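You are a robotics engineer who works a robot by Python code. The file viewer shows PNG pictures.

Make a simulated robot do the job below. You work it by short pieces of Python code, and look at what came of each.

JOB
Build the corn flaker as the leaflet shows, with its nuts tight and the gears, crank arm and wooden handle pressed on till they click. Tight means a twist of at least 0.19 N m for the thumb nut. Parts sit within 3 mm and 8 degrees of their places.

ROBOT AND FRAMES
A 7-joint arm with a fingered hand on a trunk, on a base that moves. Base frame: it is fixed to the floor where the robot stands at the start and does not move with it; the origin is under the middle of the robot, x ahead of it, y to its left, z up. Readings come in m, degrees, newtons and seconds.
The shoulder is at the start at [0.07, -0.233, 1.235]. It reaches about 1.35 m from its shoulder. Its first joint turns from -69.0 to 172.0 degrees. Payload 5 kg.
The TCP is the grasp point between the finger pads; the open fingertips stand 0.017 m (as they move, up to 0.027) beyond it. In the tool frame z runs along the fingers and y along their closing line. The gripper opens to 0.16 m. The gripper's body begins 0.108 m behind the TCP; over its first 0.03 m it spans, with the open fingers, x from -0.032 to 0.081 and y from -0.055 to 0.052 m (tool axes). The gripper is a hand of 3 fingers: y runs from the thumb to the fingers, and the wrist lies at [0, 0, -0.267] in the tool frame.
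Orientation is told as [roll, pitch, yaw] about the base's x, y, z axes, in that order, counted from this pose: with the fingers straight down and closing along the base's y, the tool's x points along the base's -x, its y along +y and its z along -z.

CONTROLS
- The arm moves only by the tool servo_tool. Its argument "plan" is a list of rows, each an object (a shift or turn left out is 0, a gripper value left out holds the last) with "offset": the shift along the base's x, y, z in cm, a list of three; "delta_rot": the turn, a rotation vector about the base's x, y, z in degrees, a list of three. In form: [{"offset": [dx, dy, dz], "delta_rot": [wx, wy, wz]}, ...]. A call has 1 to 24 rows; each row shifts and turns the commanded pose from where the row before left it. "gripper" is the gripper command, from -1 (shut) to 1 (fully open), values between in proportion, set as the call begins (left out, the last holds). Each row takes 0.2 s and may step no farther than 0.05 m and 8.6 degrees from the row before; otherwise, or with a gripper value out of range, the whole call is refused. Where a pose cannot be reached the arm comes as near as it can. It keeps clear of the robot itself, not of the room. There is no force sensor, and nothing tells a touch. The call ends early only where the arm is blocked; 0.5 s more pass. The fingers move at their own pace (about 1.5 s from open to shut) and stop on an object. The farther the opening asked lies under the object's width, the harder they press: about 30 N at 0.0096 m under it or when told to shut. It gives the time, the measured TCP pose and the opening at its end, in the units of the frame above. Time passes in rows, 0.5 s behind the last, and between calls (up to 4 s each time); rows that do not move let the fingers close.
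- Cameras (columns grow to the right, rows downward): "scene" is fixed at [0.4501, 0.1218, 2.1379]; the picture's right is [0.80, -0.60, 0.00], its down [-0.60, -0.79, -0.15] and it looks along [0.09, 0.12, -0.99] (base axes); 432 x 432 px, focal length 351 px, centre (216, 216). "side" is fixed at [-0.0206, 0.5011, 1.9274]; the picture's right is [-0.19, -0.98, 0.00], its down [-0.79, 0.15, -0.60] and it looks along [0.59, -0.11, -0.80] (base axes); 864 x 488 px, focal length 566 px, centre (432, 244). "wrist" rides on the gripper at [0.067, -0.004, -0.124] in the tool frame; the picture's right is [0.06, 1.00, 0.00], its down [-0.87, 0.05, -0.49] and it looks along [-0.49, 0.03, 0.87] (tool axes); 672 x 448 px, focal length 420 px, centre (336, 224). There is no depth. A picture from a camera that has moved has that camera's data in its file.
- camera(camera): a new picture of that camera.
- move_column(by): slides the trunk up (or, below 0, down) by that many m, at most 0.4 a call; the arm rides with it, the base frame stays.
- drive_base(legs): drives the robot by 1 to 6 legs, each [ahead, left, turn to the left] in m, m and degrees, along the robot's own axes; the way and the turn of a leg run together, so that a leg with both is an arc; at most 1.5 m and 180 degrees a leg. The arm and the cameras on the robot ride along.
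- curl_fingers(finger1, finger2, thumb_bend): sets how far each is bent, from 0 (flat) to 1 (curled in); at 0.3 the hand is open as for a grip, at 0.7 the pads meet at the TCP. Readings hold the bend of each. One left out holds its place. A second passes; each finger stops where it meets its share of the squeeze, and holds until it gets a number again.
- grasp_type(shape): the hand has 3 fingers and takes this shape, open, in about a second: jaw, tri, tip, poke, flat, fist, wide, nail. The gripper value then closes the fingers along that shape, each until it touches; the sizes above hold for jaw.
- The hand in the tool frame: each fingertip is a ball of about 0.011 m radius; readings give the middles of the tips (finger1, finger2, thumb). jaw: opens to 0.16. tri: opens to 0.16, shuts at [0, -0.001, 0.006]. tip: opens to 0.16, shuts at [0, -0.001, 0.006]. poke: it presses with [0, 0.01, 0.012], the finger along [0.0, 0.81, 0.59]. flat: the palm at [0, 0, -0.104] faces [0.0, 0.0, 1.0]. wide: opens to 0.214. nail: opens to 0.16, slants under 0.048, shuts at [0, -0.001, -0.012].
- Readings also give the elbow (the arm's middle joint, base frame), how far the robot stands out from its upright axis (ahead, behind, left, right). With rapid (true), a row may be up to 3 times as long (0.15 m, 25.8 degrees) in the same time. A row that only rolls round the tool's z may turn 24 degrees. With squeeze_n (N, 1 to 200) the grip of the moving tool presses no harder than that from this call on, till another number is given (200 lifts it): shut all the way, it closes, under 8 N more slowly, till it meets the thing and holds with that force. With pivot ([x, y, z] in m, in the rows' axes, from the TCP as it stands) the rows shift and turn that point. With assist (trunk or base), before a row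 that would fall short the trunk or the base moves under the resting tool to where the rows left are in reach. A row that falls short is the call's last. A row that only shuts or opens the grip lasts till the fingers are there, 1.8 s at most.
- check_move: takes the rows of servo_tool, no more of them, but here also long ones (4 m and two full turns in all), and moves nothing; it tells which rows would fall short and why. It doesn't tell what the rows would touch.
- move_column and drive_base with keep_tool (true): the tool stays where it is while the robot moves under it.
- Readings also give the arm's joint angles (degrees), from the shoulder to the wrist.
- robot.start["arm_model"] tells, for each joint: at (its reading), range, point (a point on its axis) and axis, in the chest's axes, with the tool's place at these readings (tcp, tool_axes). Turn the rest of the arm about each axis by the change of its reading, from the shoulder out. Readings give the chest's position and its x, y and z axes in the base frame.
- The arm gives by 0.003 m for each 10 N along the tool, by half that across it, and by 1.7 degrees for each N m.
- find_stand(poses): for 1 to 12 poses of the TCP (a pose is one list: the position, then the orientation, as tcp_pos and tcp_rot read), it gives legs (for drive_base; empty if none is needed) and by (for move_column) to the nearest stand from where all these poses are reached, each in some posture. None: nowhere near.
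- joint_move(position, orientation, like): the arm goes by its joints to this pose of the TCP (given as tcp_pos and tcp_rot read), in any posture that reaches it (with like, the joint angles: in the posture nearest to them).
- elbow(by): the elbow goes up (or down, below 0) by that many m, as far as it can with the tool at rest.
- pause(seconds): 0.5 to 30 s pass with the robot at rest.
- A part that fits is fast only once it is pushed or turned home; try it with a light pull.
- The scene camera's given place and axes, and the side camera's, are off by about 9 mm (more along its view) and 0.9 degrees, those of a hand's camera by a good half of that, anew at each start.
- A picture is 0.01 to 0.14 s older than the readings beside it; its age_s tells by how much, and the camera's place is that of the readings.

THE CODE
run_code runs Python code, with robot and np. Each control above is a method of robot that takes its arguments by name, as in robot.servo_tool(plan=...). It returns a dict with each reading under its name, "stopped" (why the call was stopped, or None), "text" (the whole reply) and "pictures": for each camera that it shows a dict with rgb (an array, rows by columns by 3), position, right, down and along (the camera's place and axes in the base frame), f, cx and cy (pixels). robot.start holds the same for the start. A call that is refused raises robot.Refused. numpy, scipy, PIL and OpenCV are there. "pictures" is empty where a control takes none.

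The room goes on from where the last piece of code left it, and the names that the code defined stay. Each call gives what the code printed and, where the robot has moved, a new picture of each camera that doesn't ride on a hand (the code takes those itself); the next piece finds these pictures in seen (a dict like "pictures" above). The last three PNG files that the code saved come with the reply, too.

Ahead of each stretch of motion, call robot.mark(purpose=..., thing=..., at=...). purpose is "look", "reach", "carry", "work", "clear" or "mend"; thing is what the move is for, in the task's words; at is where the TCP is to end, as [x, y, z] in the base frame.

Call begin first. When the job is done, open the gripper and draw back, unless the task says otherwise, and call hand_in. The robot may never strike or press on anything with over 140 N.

Request:
begin()

```text
The code runs in /workdir/runs/start0.
clock: 0.0
tcp_pos: [0.7, -0.3913, 1.0667]
tcp_rot: [0.1, 0.1, 0.0]
grip_width: 0.16
shape: jaw
bend: [0.3, 0.3, 0.3]
fingertips: [[0.0157, 0.09, 0.0064], [-0.0151, 0.0896, 0.007], [0.0006, -0.092, 0.0045]]
joint angles: [129.9, 52.6, -121.7, 109.6, -83.8, 21.9, 51.5]
elbow: [0.3647, -0.6618, 1.4558]
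trunk travel left (down, up): [-0.625, 0.315]
robot x, y, heading: [0.0006, -0.0001, -0.0]
stands out: [0.762, 0.28, 0.28, 0.765]
chest position: [0.0044, -0.0062, 1.2342]
chest axes: [[1.0, 0.0, -0.0039], [0.0, 1.0, 0.0049], [0.0039, -0.0049, 1.0]]
at 0 s; pictures: scene, side
```

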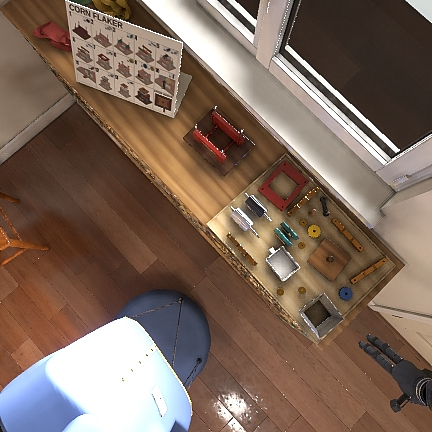

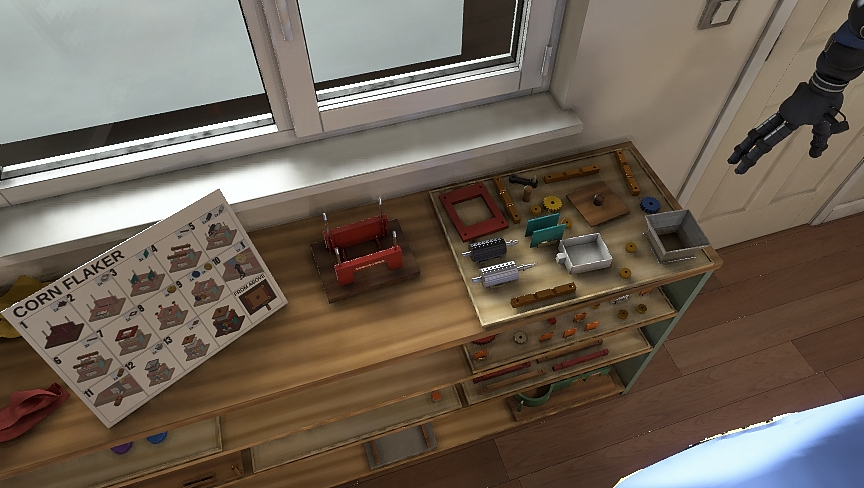

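```python
import numpy as np, cv2, os
from PIL import Image
print(os.getcwd())
s=robot.start
for k,v in s.items():
    if k!='pictures': print(k, v)
for k,p in s['pictures'].items():
    print(k,{a:b for a,b in p.items() if a!='rgb'},p['rgb'].shape)
def crop(p,box,sc,name):
    im=Image.fromarray(p['rgb'] if isinstance(p,dict) else p).crop(box)
    im=im.resize((int(im.width*sc),int(im.height*sc)),Image.BICUBIC); im.save(name)
crop(s['pictures']['side'],(410,120,740,340),4,'a.png')
crop(s['pictures']['side'],(0,170,300,440),4,'b.png')
crop(s['pictures']['scene'],(170,90,410,350),4,'c.png')
```

```text
/workdir/runs/start0
stopped None
text clock: 0.0
tcp_pos: [0.7, -0.3913, 1.0667]
tcp_rot: [0.1, 0.1, 0.0]
grip_width: 0.16
shape: jaw
bend: [0.3, 0.3, 0.3]
fingertips: [[0.0157, 0.09, 0.0064], [-0.0151, 0.0896, 0.007], [0.0006, -0.092, 0.0045]]
joint angles: [129.9, 52.6, -121.7, 109.6, -83.8, 21.9, 51.5]
elbow: [0.3647, -0.6618, 1.4558]
trunk travel left (down, up): [-0.625, 0.315]
robot x, y, heading: [0.0006, -0.0001, -0.0]
stands out: [0.762, 0.28, 0.28, 0.765]
chest position: [0.0044, -0.0062, 1.2342]
chest axes: [[1.0, 0.0, -0.0039], [0.0, 1.0, 0.0049], [0.0039, -0.0049, 1.0]]
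clock 0.0
tcp_pos [0.7, -0.3913, 1.0667]
tcp_rot [0.1, 0.1, 0.0]
grip_width 0.16
shape jaw
bend [0.3, 0.3, 0.3]
fingertips [[0.0157, 0.09, 0.0064], [-0.0151, 0.0896, 0.007], [0.0006, -0.092, 0.0045]]
joint angles [129.9, 52.6, -121.7, 109.6, -83.8, 21.9, 51.5]
elbow [0.3647, -0.6618, 1.4558]
trunk travel left (down, up) [-0.625, 0.315]
robot x, y, heading [0.0006, -0.0001, -0.0]
stands out [0.762, 0.28, 0.28, 0.765]
chest position [0.0044, -0.0062, 1.2342]
chest axes [[1.0, 0.0, -0.0039], [0.0, 1.0, 0.0049], [0.0039, -0.0049, 1.0]]
arm_model {'at': [129.93, 52.64, -121.68, 109.57, -83.83, 21.92, 51.53], 'range': [[-66.0, 170.0], [-23.0, 147.0], [-147.0, 147.0], [2.0, 144.0], [-84.0, 84.0], [-115.0, 115.0], [-172.0, 172.0]], 'point': [[0.0652, -0.1392, 0.0015], [0.0652, -0.2272, 0.0019], [0.1434, -0.3608, 0.0685], [0.358, -0.653, 0.225], [0.6614, -0.3555, 0.1962], [0.6894, -0.3782, 0.1091], [0.6898, -0.3787, 0.0541]], 'axis': [[0.0, -1.0, 0.0049], [0.6448, -0.0037, -0.7644], [0.4639, -0.7929, 0.3952], [-0.2295, 0.3232, 0.9181], [0.7236, -0.5741, 0.3831], [0.6224, 0.7827, -0.0029], [0.0065, -0.0088, -0.9999]], 'slides': [False, False, False, False, False, False, False], 'tcp': [0.6912, -0.3806, -0.1576], 'tool_axes': [[-1.0, 0.0003, -0.0065], [0.0004, 1.0, -0.0088], [0.0065, -0.0088, -0.9999]]}
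scene {'position': array([0.4501, 0.1218, 2.1379]), 'right': array([ 0.7979, -0.6029,  0.    ]), 'down': array([-0.5962, -0.789 , -0.1485]), 'along': array([ 0.0895,  0.1185, -0.9889]), 'f': 351.4, 'cx': 216.0, 'cy': 216.0, 'age_s': 0.085} (432, 432, 3)
wrist {'position': array([ 0.6343, -0.3948,  1.1926]), 'right': array([-0.0628,  0.998 ,  0.0015]), 'down': array([0.8703, 0.054 , 0.4896]), 'along': array([ 0.4886,  0.0321, -0.872 ]), 'f': 420.0, 'cx': 336.0, 'cy': 224.0, 'age_s': 0.103} (448, 672, 3)
side {'position': array([-0.0206,  0.5011,  1.9274]), 'right': array([-0.1881, -0.9821,  0.    ]), 'down': array([-0.7878,  0.1509, -0.5971]), 'along': array([ 0.5865, -0.1123, -0.8022]), 'f': 566.2, 'cx': 432.0, 'cy': 244.0, 'age_s': 0.103} (488, 864, 3)
at 0 s; pictures: a.png, b.png, c.png
```

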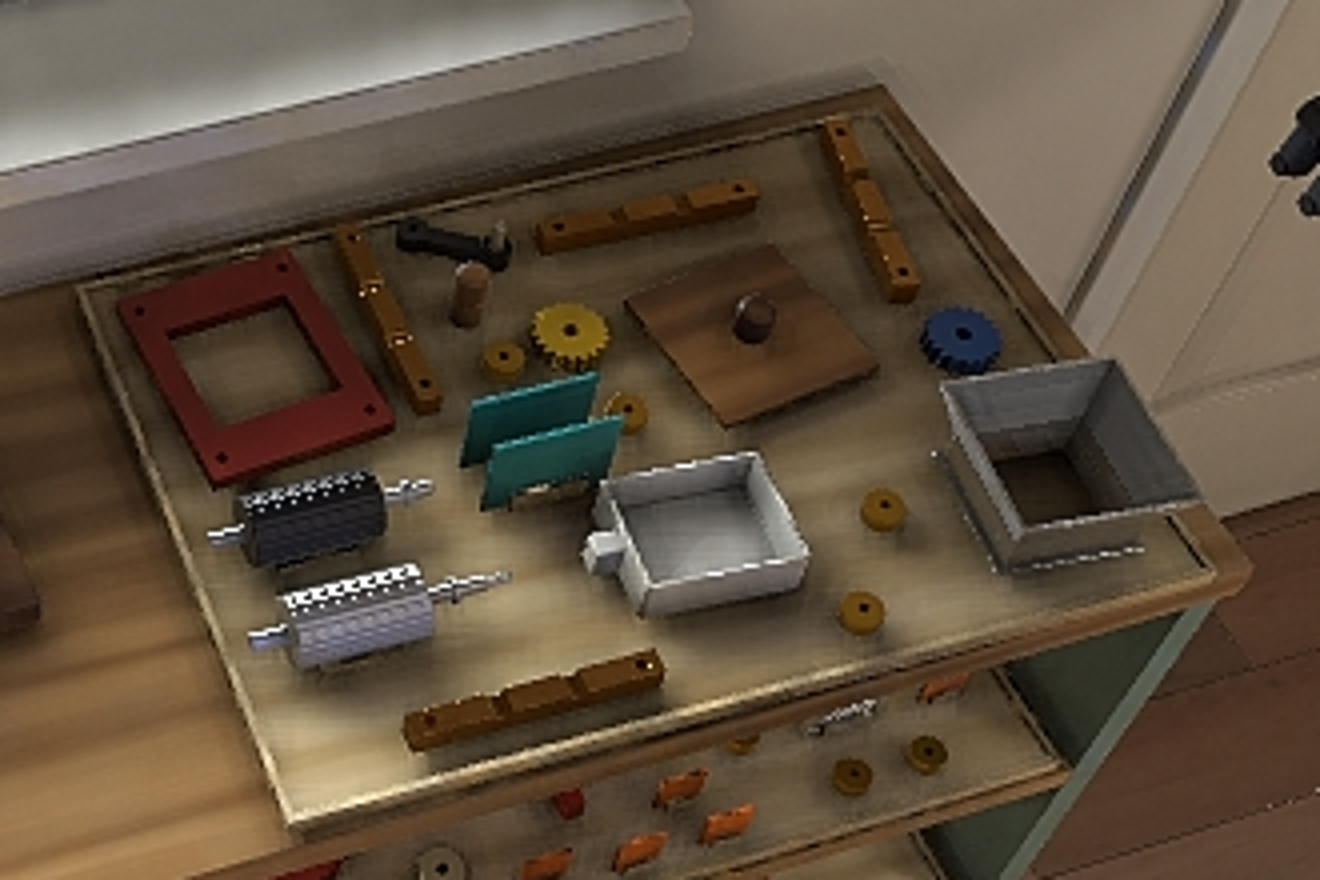

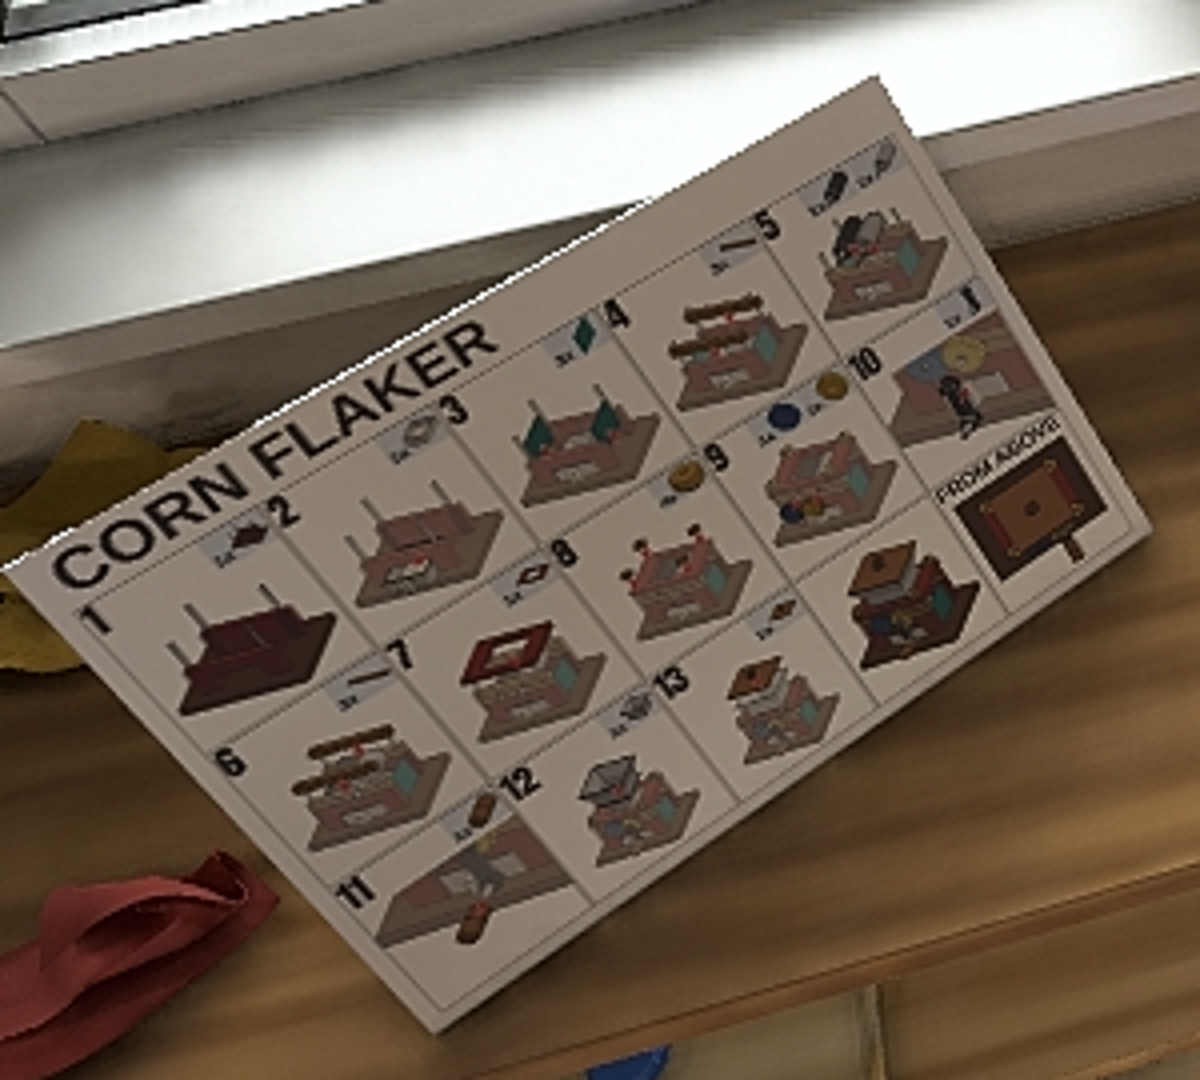

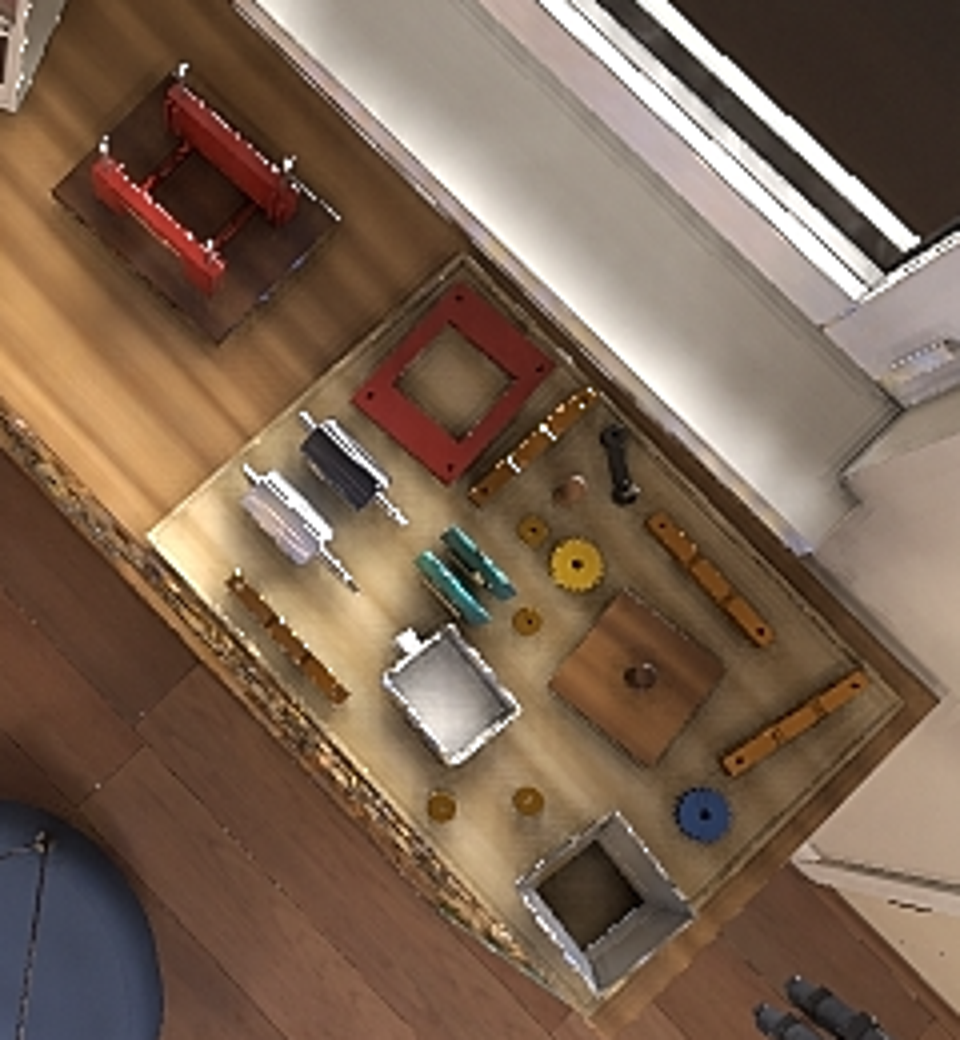

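```python
S0=s['pictures']
def ray(p,u,v):
    d=p['along']+p['right']*(u-p['cx'])/p['f']+p['down']*(v-p['cy'])/p['f']
    return np.array(p['position']),d/np.linalg.norm(d)
def onz(p,u,v,z):
    o,d=ray(p,u,v); return o+d*(z-o[2])/d[2]
def tri(*obs):
    A=np.zeros((3,3));b=np.zeros(3);rs=[]
    for p,u,v in obs:
        o,d=ray(p,u,v);M=np.eye(3)-np.outer(d,d);A+=M;b+=M@o;rs.append((o,M))
    x=np.linalg.solve(A,b)
    return x,[round(float(np.linalg.norm(M@(x-o))),4) for o,M in rs]
def proj(p,X):
    d=np.array(X)-p['position'];z=d@p['along']
    return np.stack([p['cx']+p['f']*(d@p['right'])/z,p['cy']+p['f']*(d@p['down'])/z],-1)
sc,sd=S0['scene'],S0['side']
def A(x,y):return (sd,410+x/4,120+y/4)
def C(x,y):return (sc,170+x/4,90+y/4)
np.set_printoptions(precision=4,suppress=True,linewidth=160)
for n,a,c in [('trayFL',A(292,826),C(150,538)),('trayBL',A(78,288),C(465,255)),('trayBR',A(878,108),C(903,703)),('yellow',A(570,330),C(577,564)),('blue',A(962,334),C(704,814)),('nut',A(864,608),C(441,806)),('plate h',A(221,458),C(370,396)),('plate h',A(282,267),C(540,369))]:
    print(n,*tri(a,c))
for n,a,c in [('lTL',(sd,1,312),(sc,66,-1)),('lTR',(sd,219,189),(sc,183,42)),('lBR',(sd,288,302),(sc,176,115)),('lBL',(sd,109,428),(sc,76,82))]:
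    print(n,*tri(a,c))
src=np.float32([[1,312],[219,189],[288,302],[109,428]]);dst=np.float32([[0,0],[1500,0],[1500,1060],[0,1060]])
H=cv2.getPerspectiveTransform(src,dst)
im=cv2.warpPerspective(sd['rgb'],H,(1500,1060),flags=cv2.INTER_CUBIC)
im=np.clip((im/255.)**0.8*1.5*255,0,255).astype(np.uint8)
Image.fromarray(im).save('a.png')
crop(sd,(290,180,440,320),8,'b.png')
crop(S0['wrist'],(0,0,672,448),1.5,'c.png')
```

```text
trayFL [0.5275 0.2771 0.8456] [0.0083, 0.0083]
trayBL [0.9351 0.3161 0.8367] [0.0094, 0.0094]
trayBR [ 0.9878 -0.2543  0.843 ] [0.0132, 0.0132]
yellow [0.8268 0.0227 0.8549] [0.0109, 0.0109]
blue [ 0.775  -0.2166  0.8581] [0.013, 0.013]
nut [ 0.5902 -0.0709  0.8654] [0.0104, 0.0104]
plate h [0.7721 0.26   0.8523] [0.009, 0.009]
plate h [0.9179 0.1853 0.848 ] [0.0102, 0.0102]
lTL [0.5862 1.1257 1.0932] [0.0008, 0.0008]
lTR [0.8068 0.7734 1.0867] [0.0017, 0.0017]
lBR [0.6861 0.6962 0.8252] [0.0002, 0.0002]
lBL [0.4497 1.034  0.8532] [0.0029, 0.0029]
at 0 s; pictures: a.png, b.png, c.png
```

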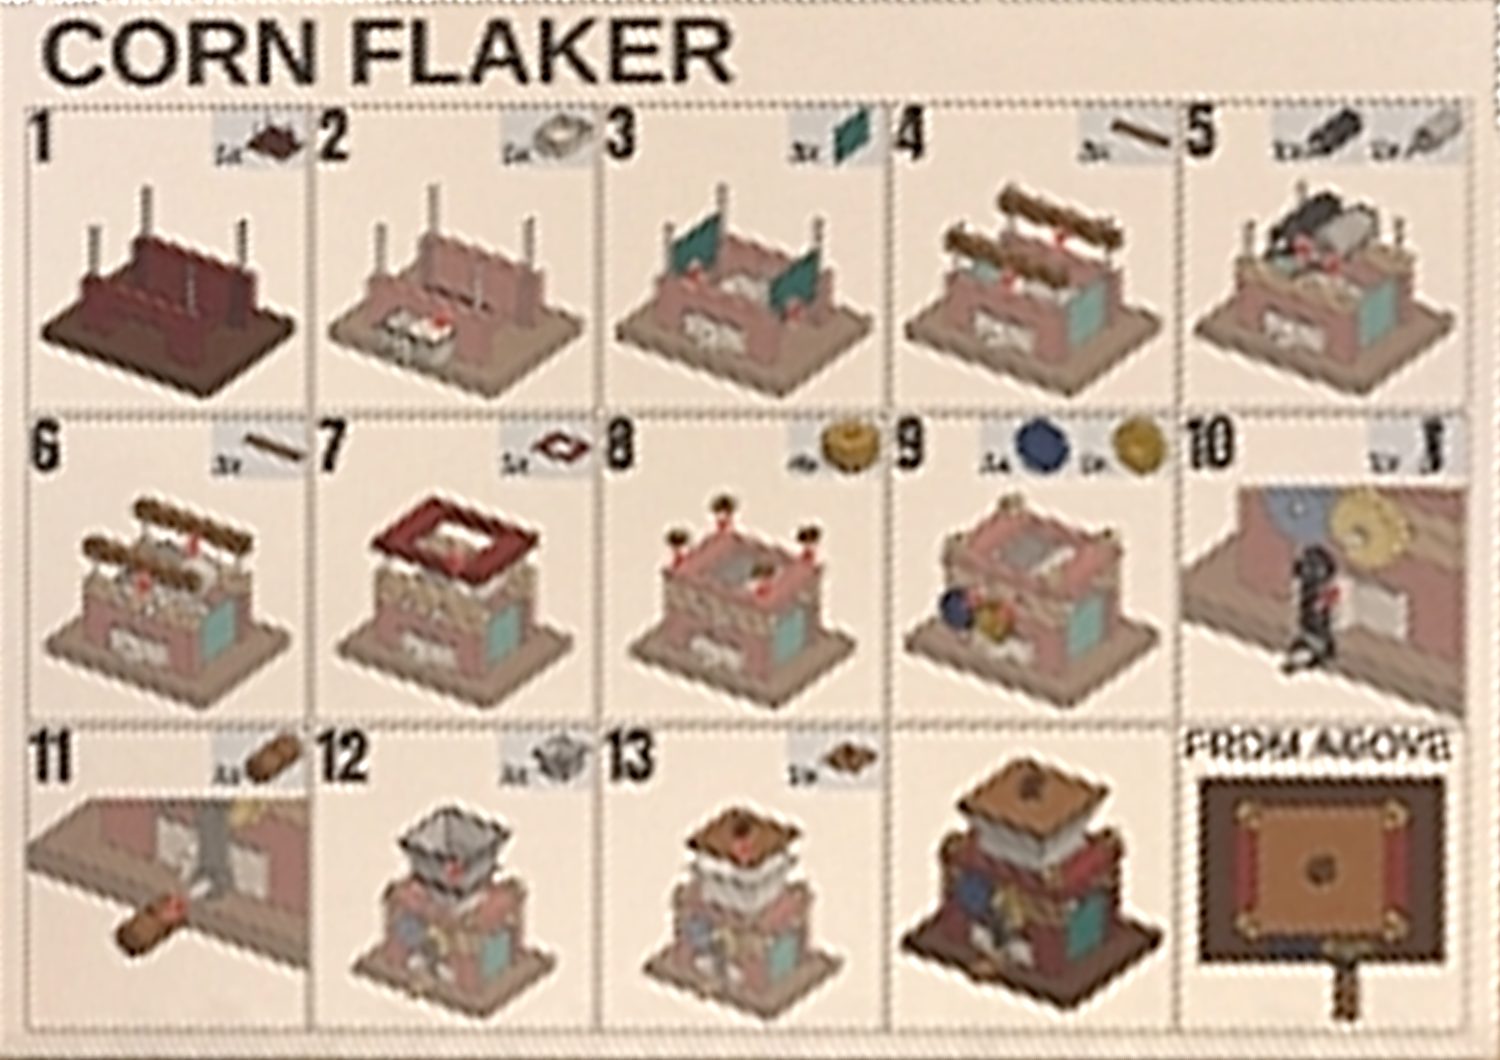

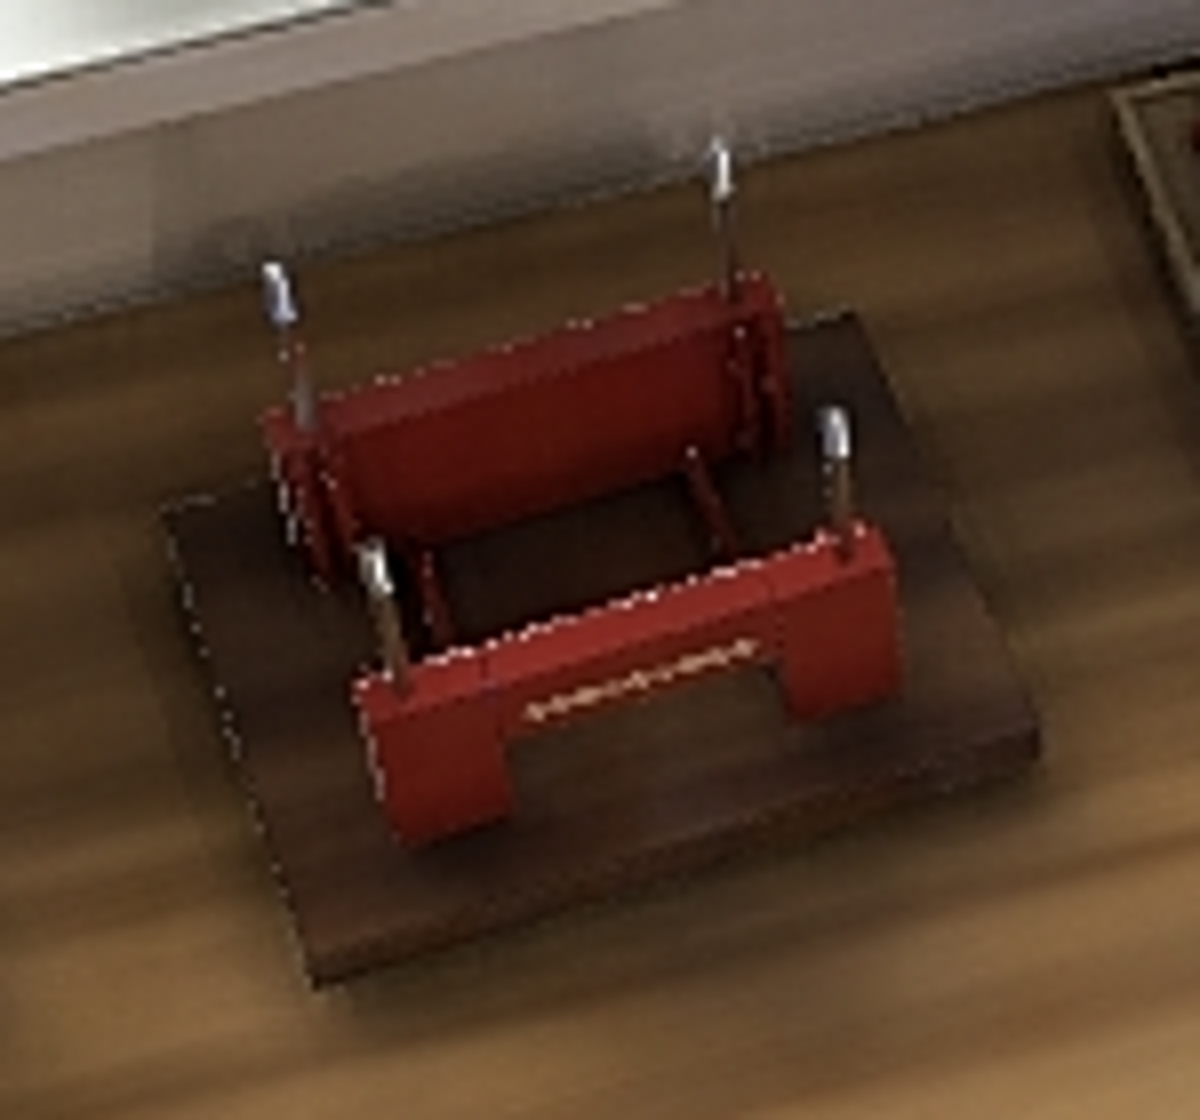

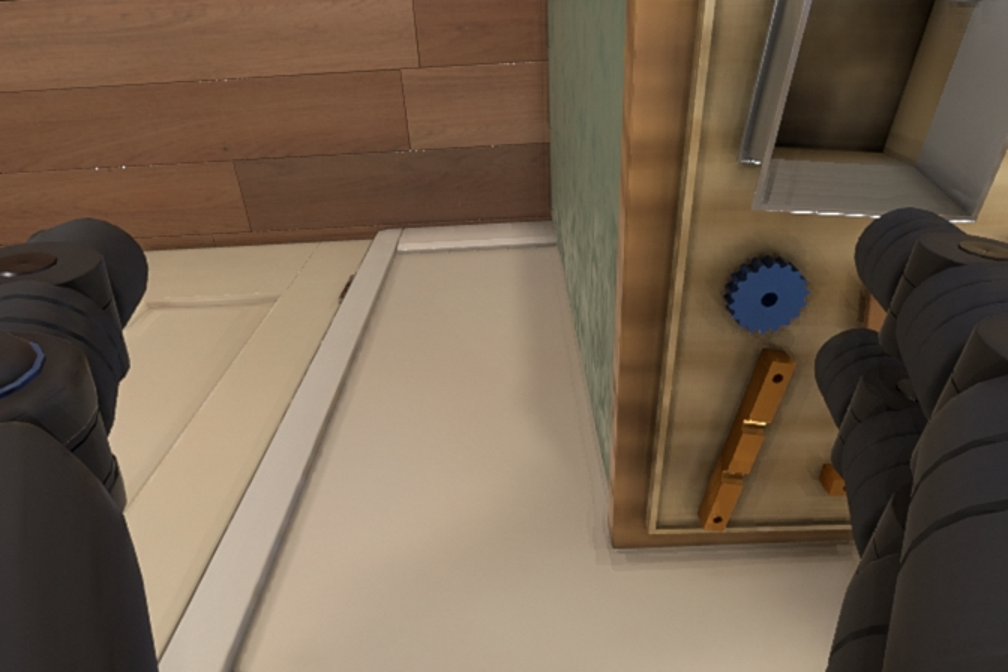

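```python
from scipy.spatial.transform import Rotation as Rot
from scipy.optimize import least_squares
R0=np.diag([-1.,1,-1])
def rpy2R(r): return Rot.from_euler('xyz',r,degrees=True).as_matrix()@R0
def R2rpy(R): return Rot.from_matrix(R@R0.T).as_euler('xyz',degrees=True)
def rv(v): return Rot.from_rotvec(np.array(v,float),degrees=True).as_matrix()
def Rz(a): return rv([0,0,a])
def Ry(a): return rv([0,a,0])
def Rx(a): return rv([a,0,0])
am=s['arm_model']
AP=np.array(am['point']);AA=np.array(am['axis']);AA/=np.linalg.norm(AA,axis=1)[:,None];Q0=np.array(am['at']);QR=np.array(am['range'])
def fk(q,chest=None):
    R=np.eye(3);t=np.zeros(3);pts=[]
    for i in range(7):
        pts.append(R@AP[i]+t)
        Ri=rv(AA[i]*(q[i]-Q0[i]));ti=AP[i]-Ri@AP[i]
        t=R@ti+t;R=R@Ri
    p=R@np.array(am['tcp'])+t;Rt=R@np.array(am['tool_axes']).T
    if chest is not None:
        c,Rc=chest; p=c+Rc@p;Rt=Rc@Rt;pts=[c+Rc@x for x in pts]
    return p,Rt,pts
ch0=(np.array(s['chest position']),np.array(s['chest axes']).T)
print(fk(Q0,ch0)[:2])
def ik(p,R,chest,q0,w=0.02):
    mid=QR.mean(1);half=(QR[:,1]-QR[:,0])/2
    def f(q):
        pp,RR,_=fk(q,chest)
        return np.r_[(pp-p)*100,Rot.from_matrix(RR@R.T).as_rotvec()*20,w*((q-mid)/half)**3]
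    r=least_squares(f,np.clip(q0,QR[:,0]+1,QR[:,1]-1),bounds=(QR[:,0],QR[:,1]),max_nfev=100)
    return r.x,np.linalg.norm(r.fun[:6])
for n,(u,v),z in [('baseFL',(290+315/8,180+970/8),.86),('baseFR',(290+1040/8,180+730/8),.86),('baseBL',(290+165/8,180+512/8),.86),('baseBR',(290+855/8,180+315/8),.86)]:
    print(n,onz(sd,u,v,z))
for n,a,c in [('sFL',(sd,290+372/8,180+545/8),C(104,143)),('sFR',(sd,290+833/8,180+410/8),C(209,246)),('sBL',(sd,290+273/8,180+265/8),C(184,66)),('sBR',(sd,290+718/8,180+143/8),C(291,160))]:
    print(n,*tri(a,c))
print('chair',onz(sc,15,240,0.45),onz(sc,45,250,0.0),onz(sc,0,270,0.0))
tests={'base0':([.72,.48,.92],[0,0,0]),'base90':([.72,.48,.92],[0,0,90]),'base-90':([.72,.48,.92],[0,0,-90]),'far':([.9,-.2,.85],[0,0,0]),'farL':([.85,.22,.85],[0,0,0]),'near':([.57,.17,.85],[0,0,90]),'hop':([.6,-.2,.9],[0,0,0])}
Rh=Ry(-90)@rpy2R([0,0,180])
for dx,dy,dz in [(0,0,0),(0,.3,0),(0,.45,0),(0,.45,.15),(-.1,.45,.15),(0,.45,-.15),(0,.45,.3)]:
    ch=(ch0[0]+[dx,dy,dz],ch0[1]);print('stand',dx,dy,dz)
    for n,(p,r) in tests.items():
        q,e=ik(np.array(p),rpy2R(r),ch,Q0);print('  ',n,np.round(q),round(e,3),fk(q,ch)[2][3])
    q,e=ik(np.array([.65,.48,.92]),Rh,ch,Q0);print('   horiz',np.round(q),round(e,3),fk(q,ch)[2][3])
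```

```text
(array([ 0.695, -0.386,  1.072]), array([[-1.    ,  0.0004,  0.0026],
       [ 0.0003,  1.    , -0.0039],
       [-0.0026, -0.0039, -1.    ]]))
baseFL [0.6488 0.6013 0.86  ]
baseFR [0.6892 0.3929 0.86  ]
baseBL [0.8134 0.6318 0.86  ]
baseBR [0.8491 0.4214 0.86  ]
sFL [0.6932 0.5599 0.9815] [0.0061, 0.0061]
sFR [0.7112 0.4337 0.9828] [0.0094, 0.0094]
sBL [0.7924 0.5767 0.9799] [0.0076, 0.0076]
sBR [0.815  0.4523 0.9781] [0.0076, 0.0076]
chair [-0.2386  0.8136  0.45  ] [-0.3095  0.8368  0.    ] [-0.5908  0.8991  0.    ]
stand 0 0 0
   base0 [ 96. -23. -94.  56. -81.   8.  79.] 2.735 [0.5692 0.0207 1.2858]
   base90 [ 96. -23. -94.  56. -81.   8. -11.] 2.732 [0.5692 0.0207 1.2858]
   base-90 [ 96. -23. -94.  56. -81.   8. 169.] 2.735 [0.5692 0.0207 1.2858]
   far [ 106.   25. -123.   80.  -66.   18.   54.] 0.0 [ 0.5765 -0.4458  1.3561]
   farL [ 101.   -8. -115.   64.  -71.   21.   72.] 0.0 [ 0.6151 -0.1255  1.3217]
   near [ 110.    1. -115.  111.  -61.   10.   19.] 0.0 [ 0.6046 -0.2087  1.4079]
   hop [ 117.   41. -122.  127.  -67.    8.   82.] 0.0 [ 0.4754 -0.5772  1.4189]
   horiz [ 26. -23. -84.  82.  84. -25.  77.] 2.595 [0.2957 0.0206 0.7863]
stand 0 0.3 0
   base0 [ 112.    1. -114.   92.  -65.   21.   91.] 0.0 [0.5975 0.0921 1.4282]
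   base90 [ 113.    0. -117.   93.  -62.   22.    3.] 0.0 [0.5917 0.0985 1.4426]
   base-90 [ 99.   4. -97.  88. -84.  10. 172.] 0.894 [0.6264 0.0656 1.317 ]
   far [ 105.   42. -125.   71.  -70.   19.   28.] 0.0 [ 0.4951 -0.2896  1.3292]
   farL [ 107.   19. -122.   87.  -65.   17.   67.] 0.0 [ 0.5937 -0.0878  1.3699]
   near [ 111.   33. -121.  129.  -65.    2.    1.] 0.0 [ 0.5315 -0.214   1.3918]
   hop [ 122.   71. -127.  118.  -80.    6.   45.] 0.0 [ 0.2633 -0.4533  1.3299]
   horiz [  0.  -9. -59. 118.  62. -14.  57.] 0.0 [0.0916 0.1848 0.6849]
stand 0 0.45 0
   base0 [ 115.   14. -119.  104.  -63.   18.   88.] 0.0 [0.5784 0.1091 1.4502]
   base90 [ 114.   15. -118.  104.  -63.   18.   -3.] 0.0 [0.5797 0.1068 1.4458]
   base-90 [ 99.  19. -97. 101. -84.   8. 172.] 0.037 [0.6065 0.0698 1.3187]
   far [ 103.   45. -126.   56.  -72.   22.   11.] 0.0 [ 0.48   -0.1616  1.3078]
   farL [ 107.   31. -123.   89.  -66.   15.   57.] 0.0 [ 0.5498 -0.048   1.3622]
   near [ 112.   51. -123.  130.  -70.    1.  -15.] 0.0 [ 0.4247 -0.2022  1.3588]
   hop [ 128.   79. -132.  105.  -84.    6.   24.] 0.0 [ 0.1949 -0.3282  1.3009]
   horiz [ -0.   6. -54. 130.  61. -22.  61.] 0.0 [0.0906 0.1928 0.6728]
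stand 0 0.45 0.15
   base0 [ 101.   14. -119.  100.  -63.    6.   84.] 0.0 [0.6159 0.1117 1.4703]
   base90 [ 101.   14. -119.  100.  -62.    6.   -5.] 0.0 [0.6158 0.1122 1.4715]
   base-90 [  95.   17. -110.   99.  -71.    2.  172.] 0.0 [0.617  0.0901 1.4186]
   far [  88.   44. -115.   49.  -68.   16.    8.] 0.0 [ 0.4959 -0.1493  1.3503]
   farL [  94.   31. -120.   83.  -63.    6.   53.] 0.0 [ 0.5695 -0.0416  1.3989]
   near [  92.   51. -118.  123.  -67.  -13.  -21.] 0.0 [ 0.4472 -0.2007  1.3797]
   hop [  95.   79. -112.  102.  -73.   -2.   22.] 0.0 [ 0.2131 -0.3277  1.3837]
   horiz [  2.  15. -62. 116.  65. -14.  82.] 0.0 [0.1083 0.104  0.8346]
stand -0.1 0.45 0.15
   base0 [  99.   11. -119.   84.  -64.   12.   74.] 0.0 [0.5229 0.1417 1.4558]
   base90 [  99.   11. -119.   84.  -64.   12.  -16.] 0.0 [0.5229 0.142  1.4565]
   base-90 [  95.   13. -112.   83.  -70.    7.  161.] 0.0 [0.5241 0.126  1.4183]
   far [  83.   24. -147.   15.  -54.   53.   14.] 0.555 [0.4832 0.0086 1.2857]
   farL [  91.   23. -119.   63.  -65.   13.   43.] 0.0 [0.501  0.0314 1.3754]
   near [  96.   45. -122.  110.  -62.   -5.  -27.] 0.0 [ 0.3884 -0.1586  1.411 ]
   hop [  96.   69. -114.   89.  -72.    2.   20.] 0.0 [ 0.2058 -0.2942  1.3929]
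   horiz [  8.  13. -56. 108.  58. -18.  87.] 0.001 [0.0687 0.1235 0.8386]
stand 0 0.45 -0.15
   base0 [ 126.   15. -117.  102.  -66.   30.   86.] 0.0 [0.5255 0.1047 1.3952]
   base90 [ 125.   15. -116.  102.  -68.   30.   -5.] 0.0 [0.5285 0.1021 1.3899]
   base-90 [ 117.   18. -103.  101.  -80.   24.  172.] 0.0 [0.5614 0.08   1.3221]
   far [ 117.   42. -138.   56.  -77.   32.   10.] 0.0 [ 0.4701 -0.1391  1.2576]
   farL [ 119.   30. -125.   90.  -71.   25.   56.] 0.0 [ 0.5167 -0.0394  1.3114]
   near [ 131.   51. -125.  131.  -72.   17.  -14.] 0.0 [ 0.3719 -0.1972  1.3176]
   hop [ 151.   72. -147.  104.  -84.   16.   25.] 4.079 [ 0.1888 -0.3122  1.2363]
   horiz [  21.  -11.  -21.  144.  -84. -110.  172.] 5.78 [0.3015 0.3335 0.5854]
stand 0 0.45 0.3
   base0 [  88.   13. -120.   91.  -60.   -3.   78.] 0.0 [0.6235 0.1249 1.4946]
   base90 [  86.   13. -117.   91.  -62.   -4.  -13.] 0.0 [0.6215 0.119  1.4834]
   base-90 [  81.   16. -109.   90.  -68.   -8.  164.] 0.0 [0.6122 0.1007 1.4401]
   far [  73.   36. -111.   30.  -62.   18.    1.] 0.0 [ 0.5231 -0.0812  1.3849]
   farL [  81.   27. -118.   73.  -57.    2.   48.] 0.0 [ 0.575  -0.0121  1.4392]
   near [  81.   47. -123.  112.  -54.  -20.  -29.] 0.001 [ 0.4707 -0.1693  1.4512]
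   hop [ 70.  74. -99.  94. -62.  -7.  18.] 0.0 [ 0.2444 -0.3138  1.4647]
   horiz [  8.  17. -73.  97.  72. -10. 101.] 0.001 [0.1537 0.0837 0.9943]
at 0 s; pictures: none, as the robot has not moved
```

```python
import pickle
LOG=[]   # all wrist pictures with their readings
ST={}
def upd(r):
    for k in r:
        if k not in('pictures','text'): ST[k]=r[k]
    return r
upd(s)
def snap(name=None,sc_=1.5):
    r=robot.camera(camera='wrist');p=dict(r['pictures']['wrist'])
    if 'tcp_pos' in r: upd(r)
    p['tcp']=np.array(ST['tcp_pos']);p['rpy']=np.array(ST['tcp_rot']);p['tips']=np.array(ST['fingertips']);p['i']=len(LOG)
    LOG.append(p)
    if name: crop(p,(0,0,672,448),sc_,name)
    print('snap',p['i'],p['tcp'],p['rpy'])
    return p
robot.mark(purpose='reach',thing='drawer',at=[0.70,-0.03,1.067])
r=upd(robot.drive_base(legs=[[0,0.36,0]]))
print(r['text']);print(r['pictures'].keys())
r=robot.camera(camera='wrist');print(r['text']);print({k:v for k,v in r['pictures']['wrist'].items() if k!='rgb'})
p=snap('a.png',2)
```

```text
clock: 2.7
tcp_pos: [0.7001, -0.0359, 1.0685]
tcp_rot: [0.1, 0.1, 0.1]
grip_width: 0.1601
shape: jaw
bend: [0.3, 0.3, 0.3]
fingertips: [[0.0151, 0.0901, 0.0061], [-0.0153, 0.0897, 0.0054], [0.0006, -0.092, 0.0045]]
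joint angles: [129.9, 52.6, -121.7, 109.5, -83.8, 22.0, 51.5]
elbow: [0.3648, -0.308, 1.4532]
trunk travel left (down, up): [-0.625, 0.315]
robot x, y, heading: [0.0027, 0.3553, 0.2]
stands out: [0.762, 0.28, 0.28, 0.764]
chest position: [0.0038, 0.3475, 1.2354]
chest axes: [[1.0, 0.0021, -0.0039], [-0.0021, 1.0, 0.0044], [0.0039, -0.0044, 1.0]]
dict_keys([])
taken
{'position': array([ 0.6344, -0.0417,  1.1929]), 'right': array([-0.0642,  0.9979,  0.0027]), 'down': array([0.8702, 0.0547, 0.4898]), 'along': array([ 0.4886,  0.0338, -0.8719]), 'f': 420.0, 'cx': 336.0, 'cy': 224.0, 'age_s': 0.106}
snap 0 [ 0.7001 -0.0359  1.0685] [0.1 0.1 0.1]
at 3 s; pictures: scene, side, a.png
```

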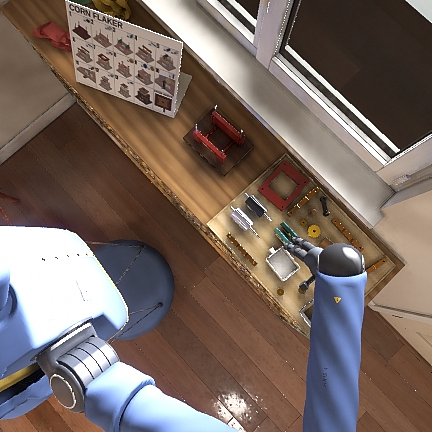

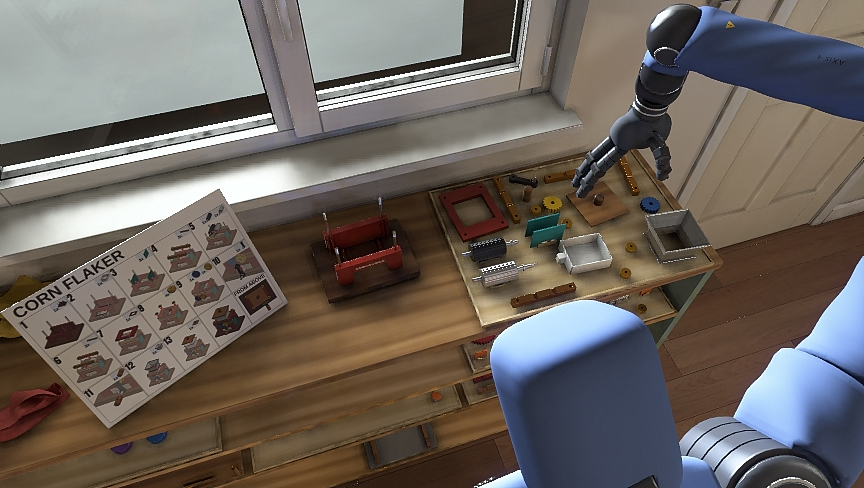

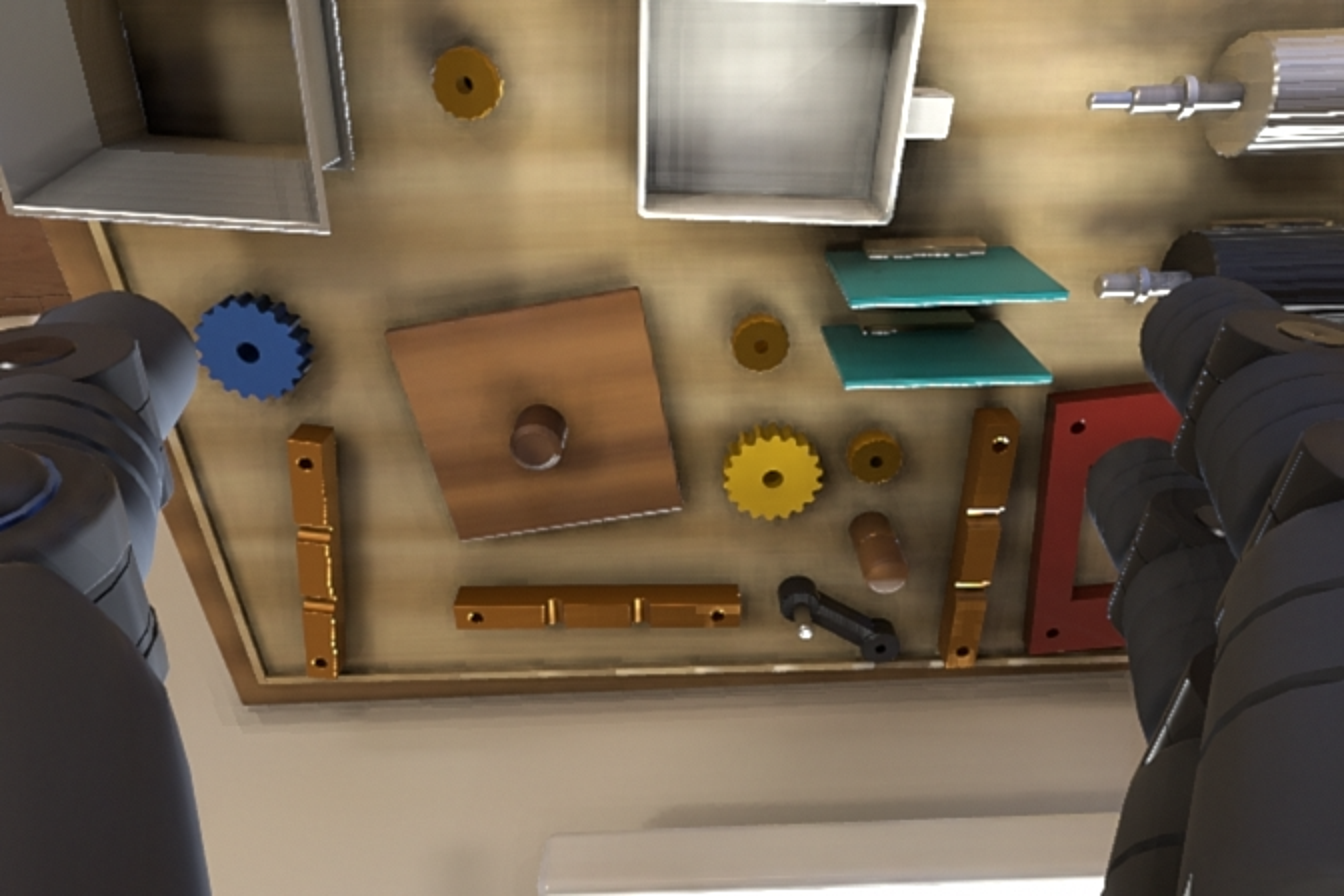

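```python
def view(p,box,sc_,name,gain=1.0,gamma=1.0,marks=None,step=None):
    x0,y0,x1,y1=box
    a=p['rgb'][y0:y1,x0:x1].astype(np.float32)/255
    a=np.clip((a**gamma)*gain,0,1)
    a=cv2.resize(a,None,fx=sc_,fy=sc_,interpolation=cv2.INTER_CUBIC)
    a=np.ascontiguousarray((np.clip(a,0,1)*255).astype(np.uint8))
    if marks is not None:
        for m in marks:
            m=np.asarray(m,float)
            if m.ndim==1:
                u,v=proj(p,m) if len(m)==3 else m
                cv2.drawMarker(a,(int(round((u-x0)*sc_-.5)),int(round((v-y0)*sc_-.5))),(0,255,0),cv2.MARKER_CROSS,11,1)
            else:
                uv=proj(p,m) if m.shape[1]==3 else m
                pts=(((uv-[x0,y0])*sc_-.5)*16).round().astype(np.int32)
                cv2.polylines(a,[pts],False,(0,255,0),1,cv2.LINE_AA,4)
    if name: Image.fromarray(a).save(name)
    return a
view(p,(210,250,470,350),5,'a.png',gamma=0.7)
view(p,(300,0,672,210),4,'b.png')
view(seen['side'],(500,270,590,320),14,'c.png',gamma=0.7)
```

```text
at 3 s; pictures: a.png, b.png, c.png
```

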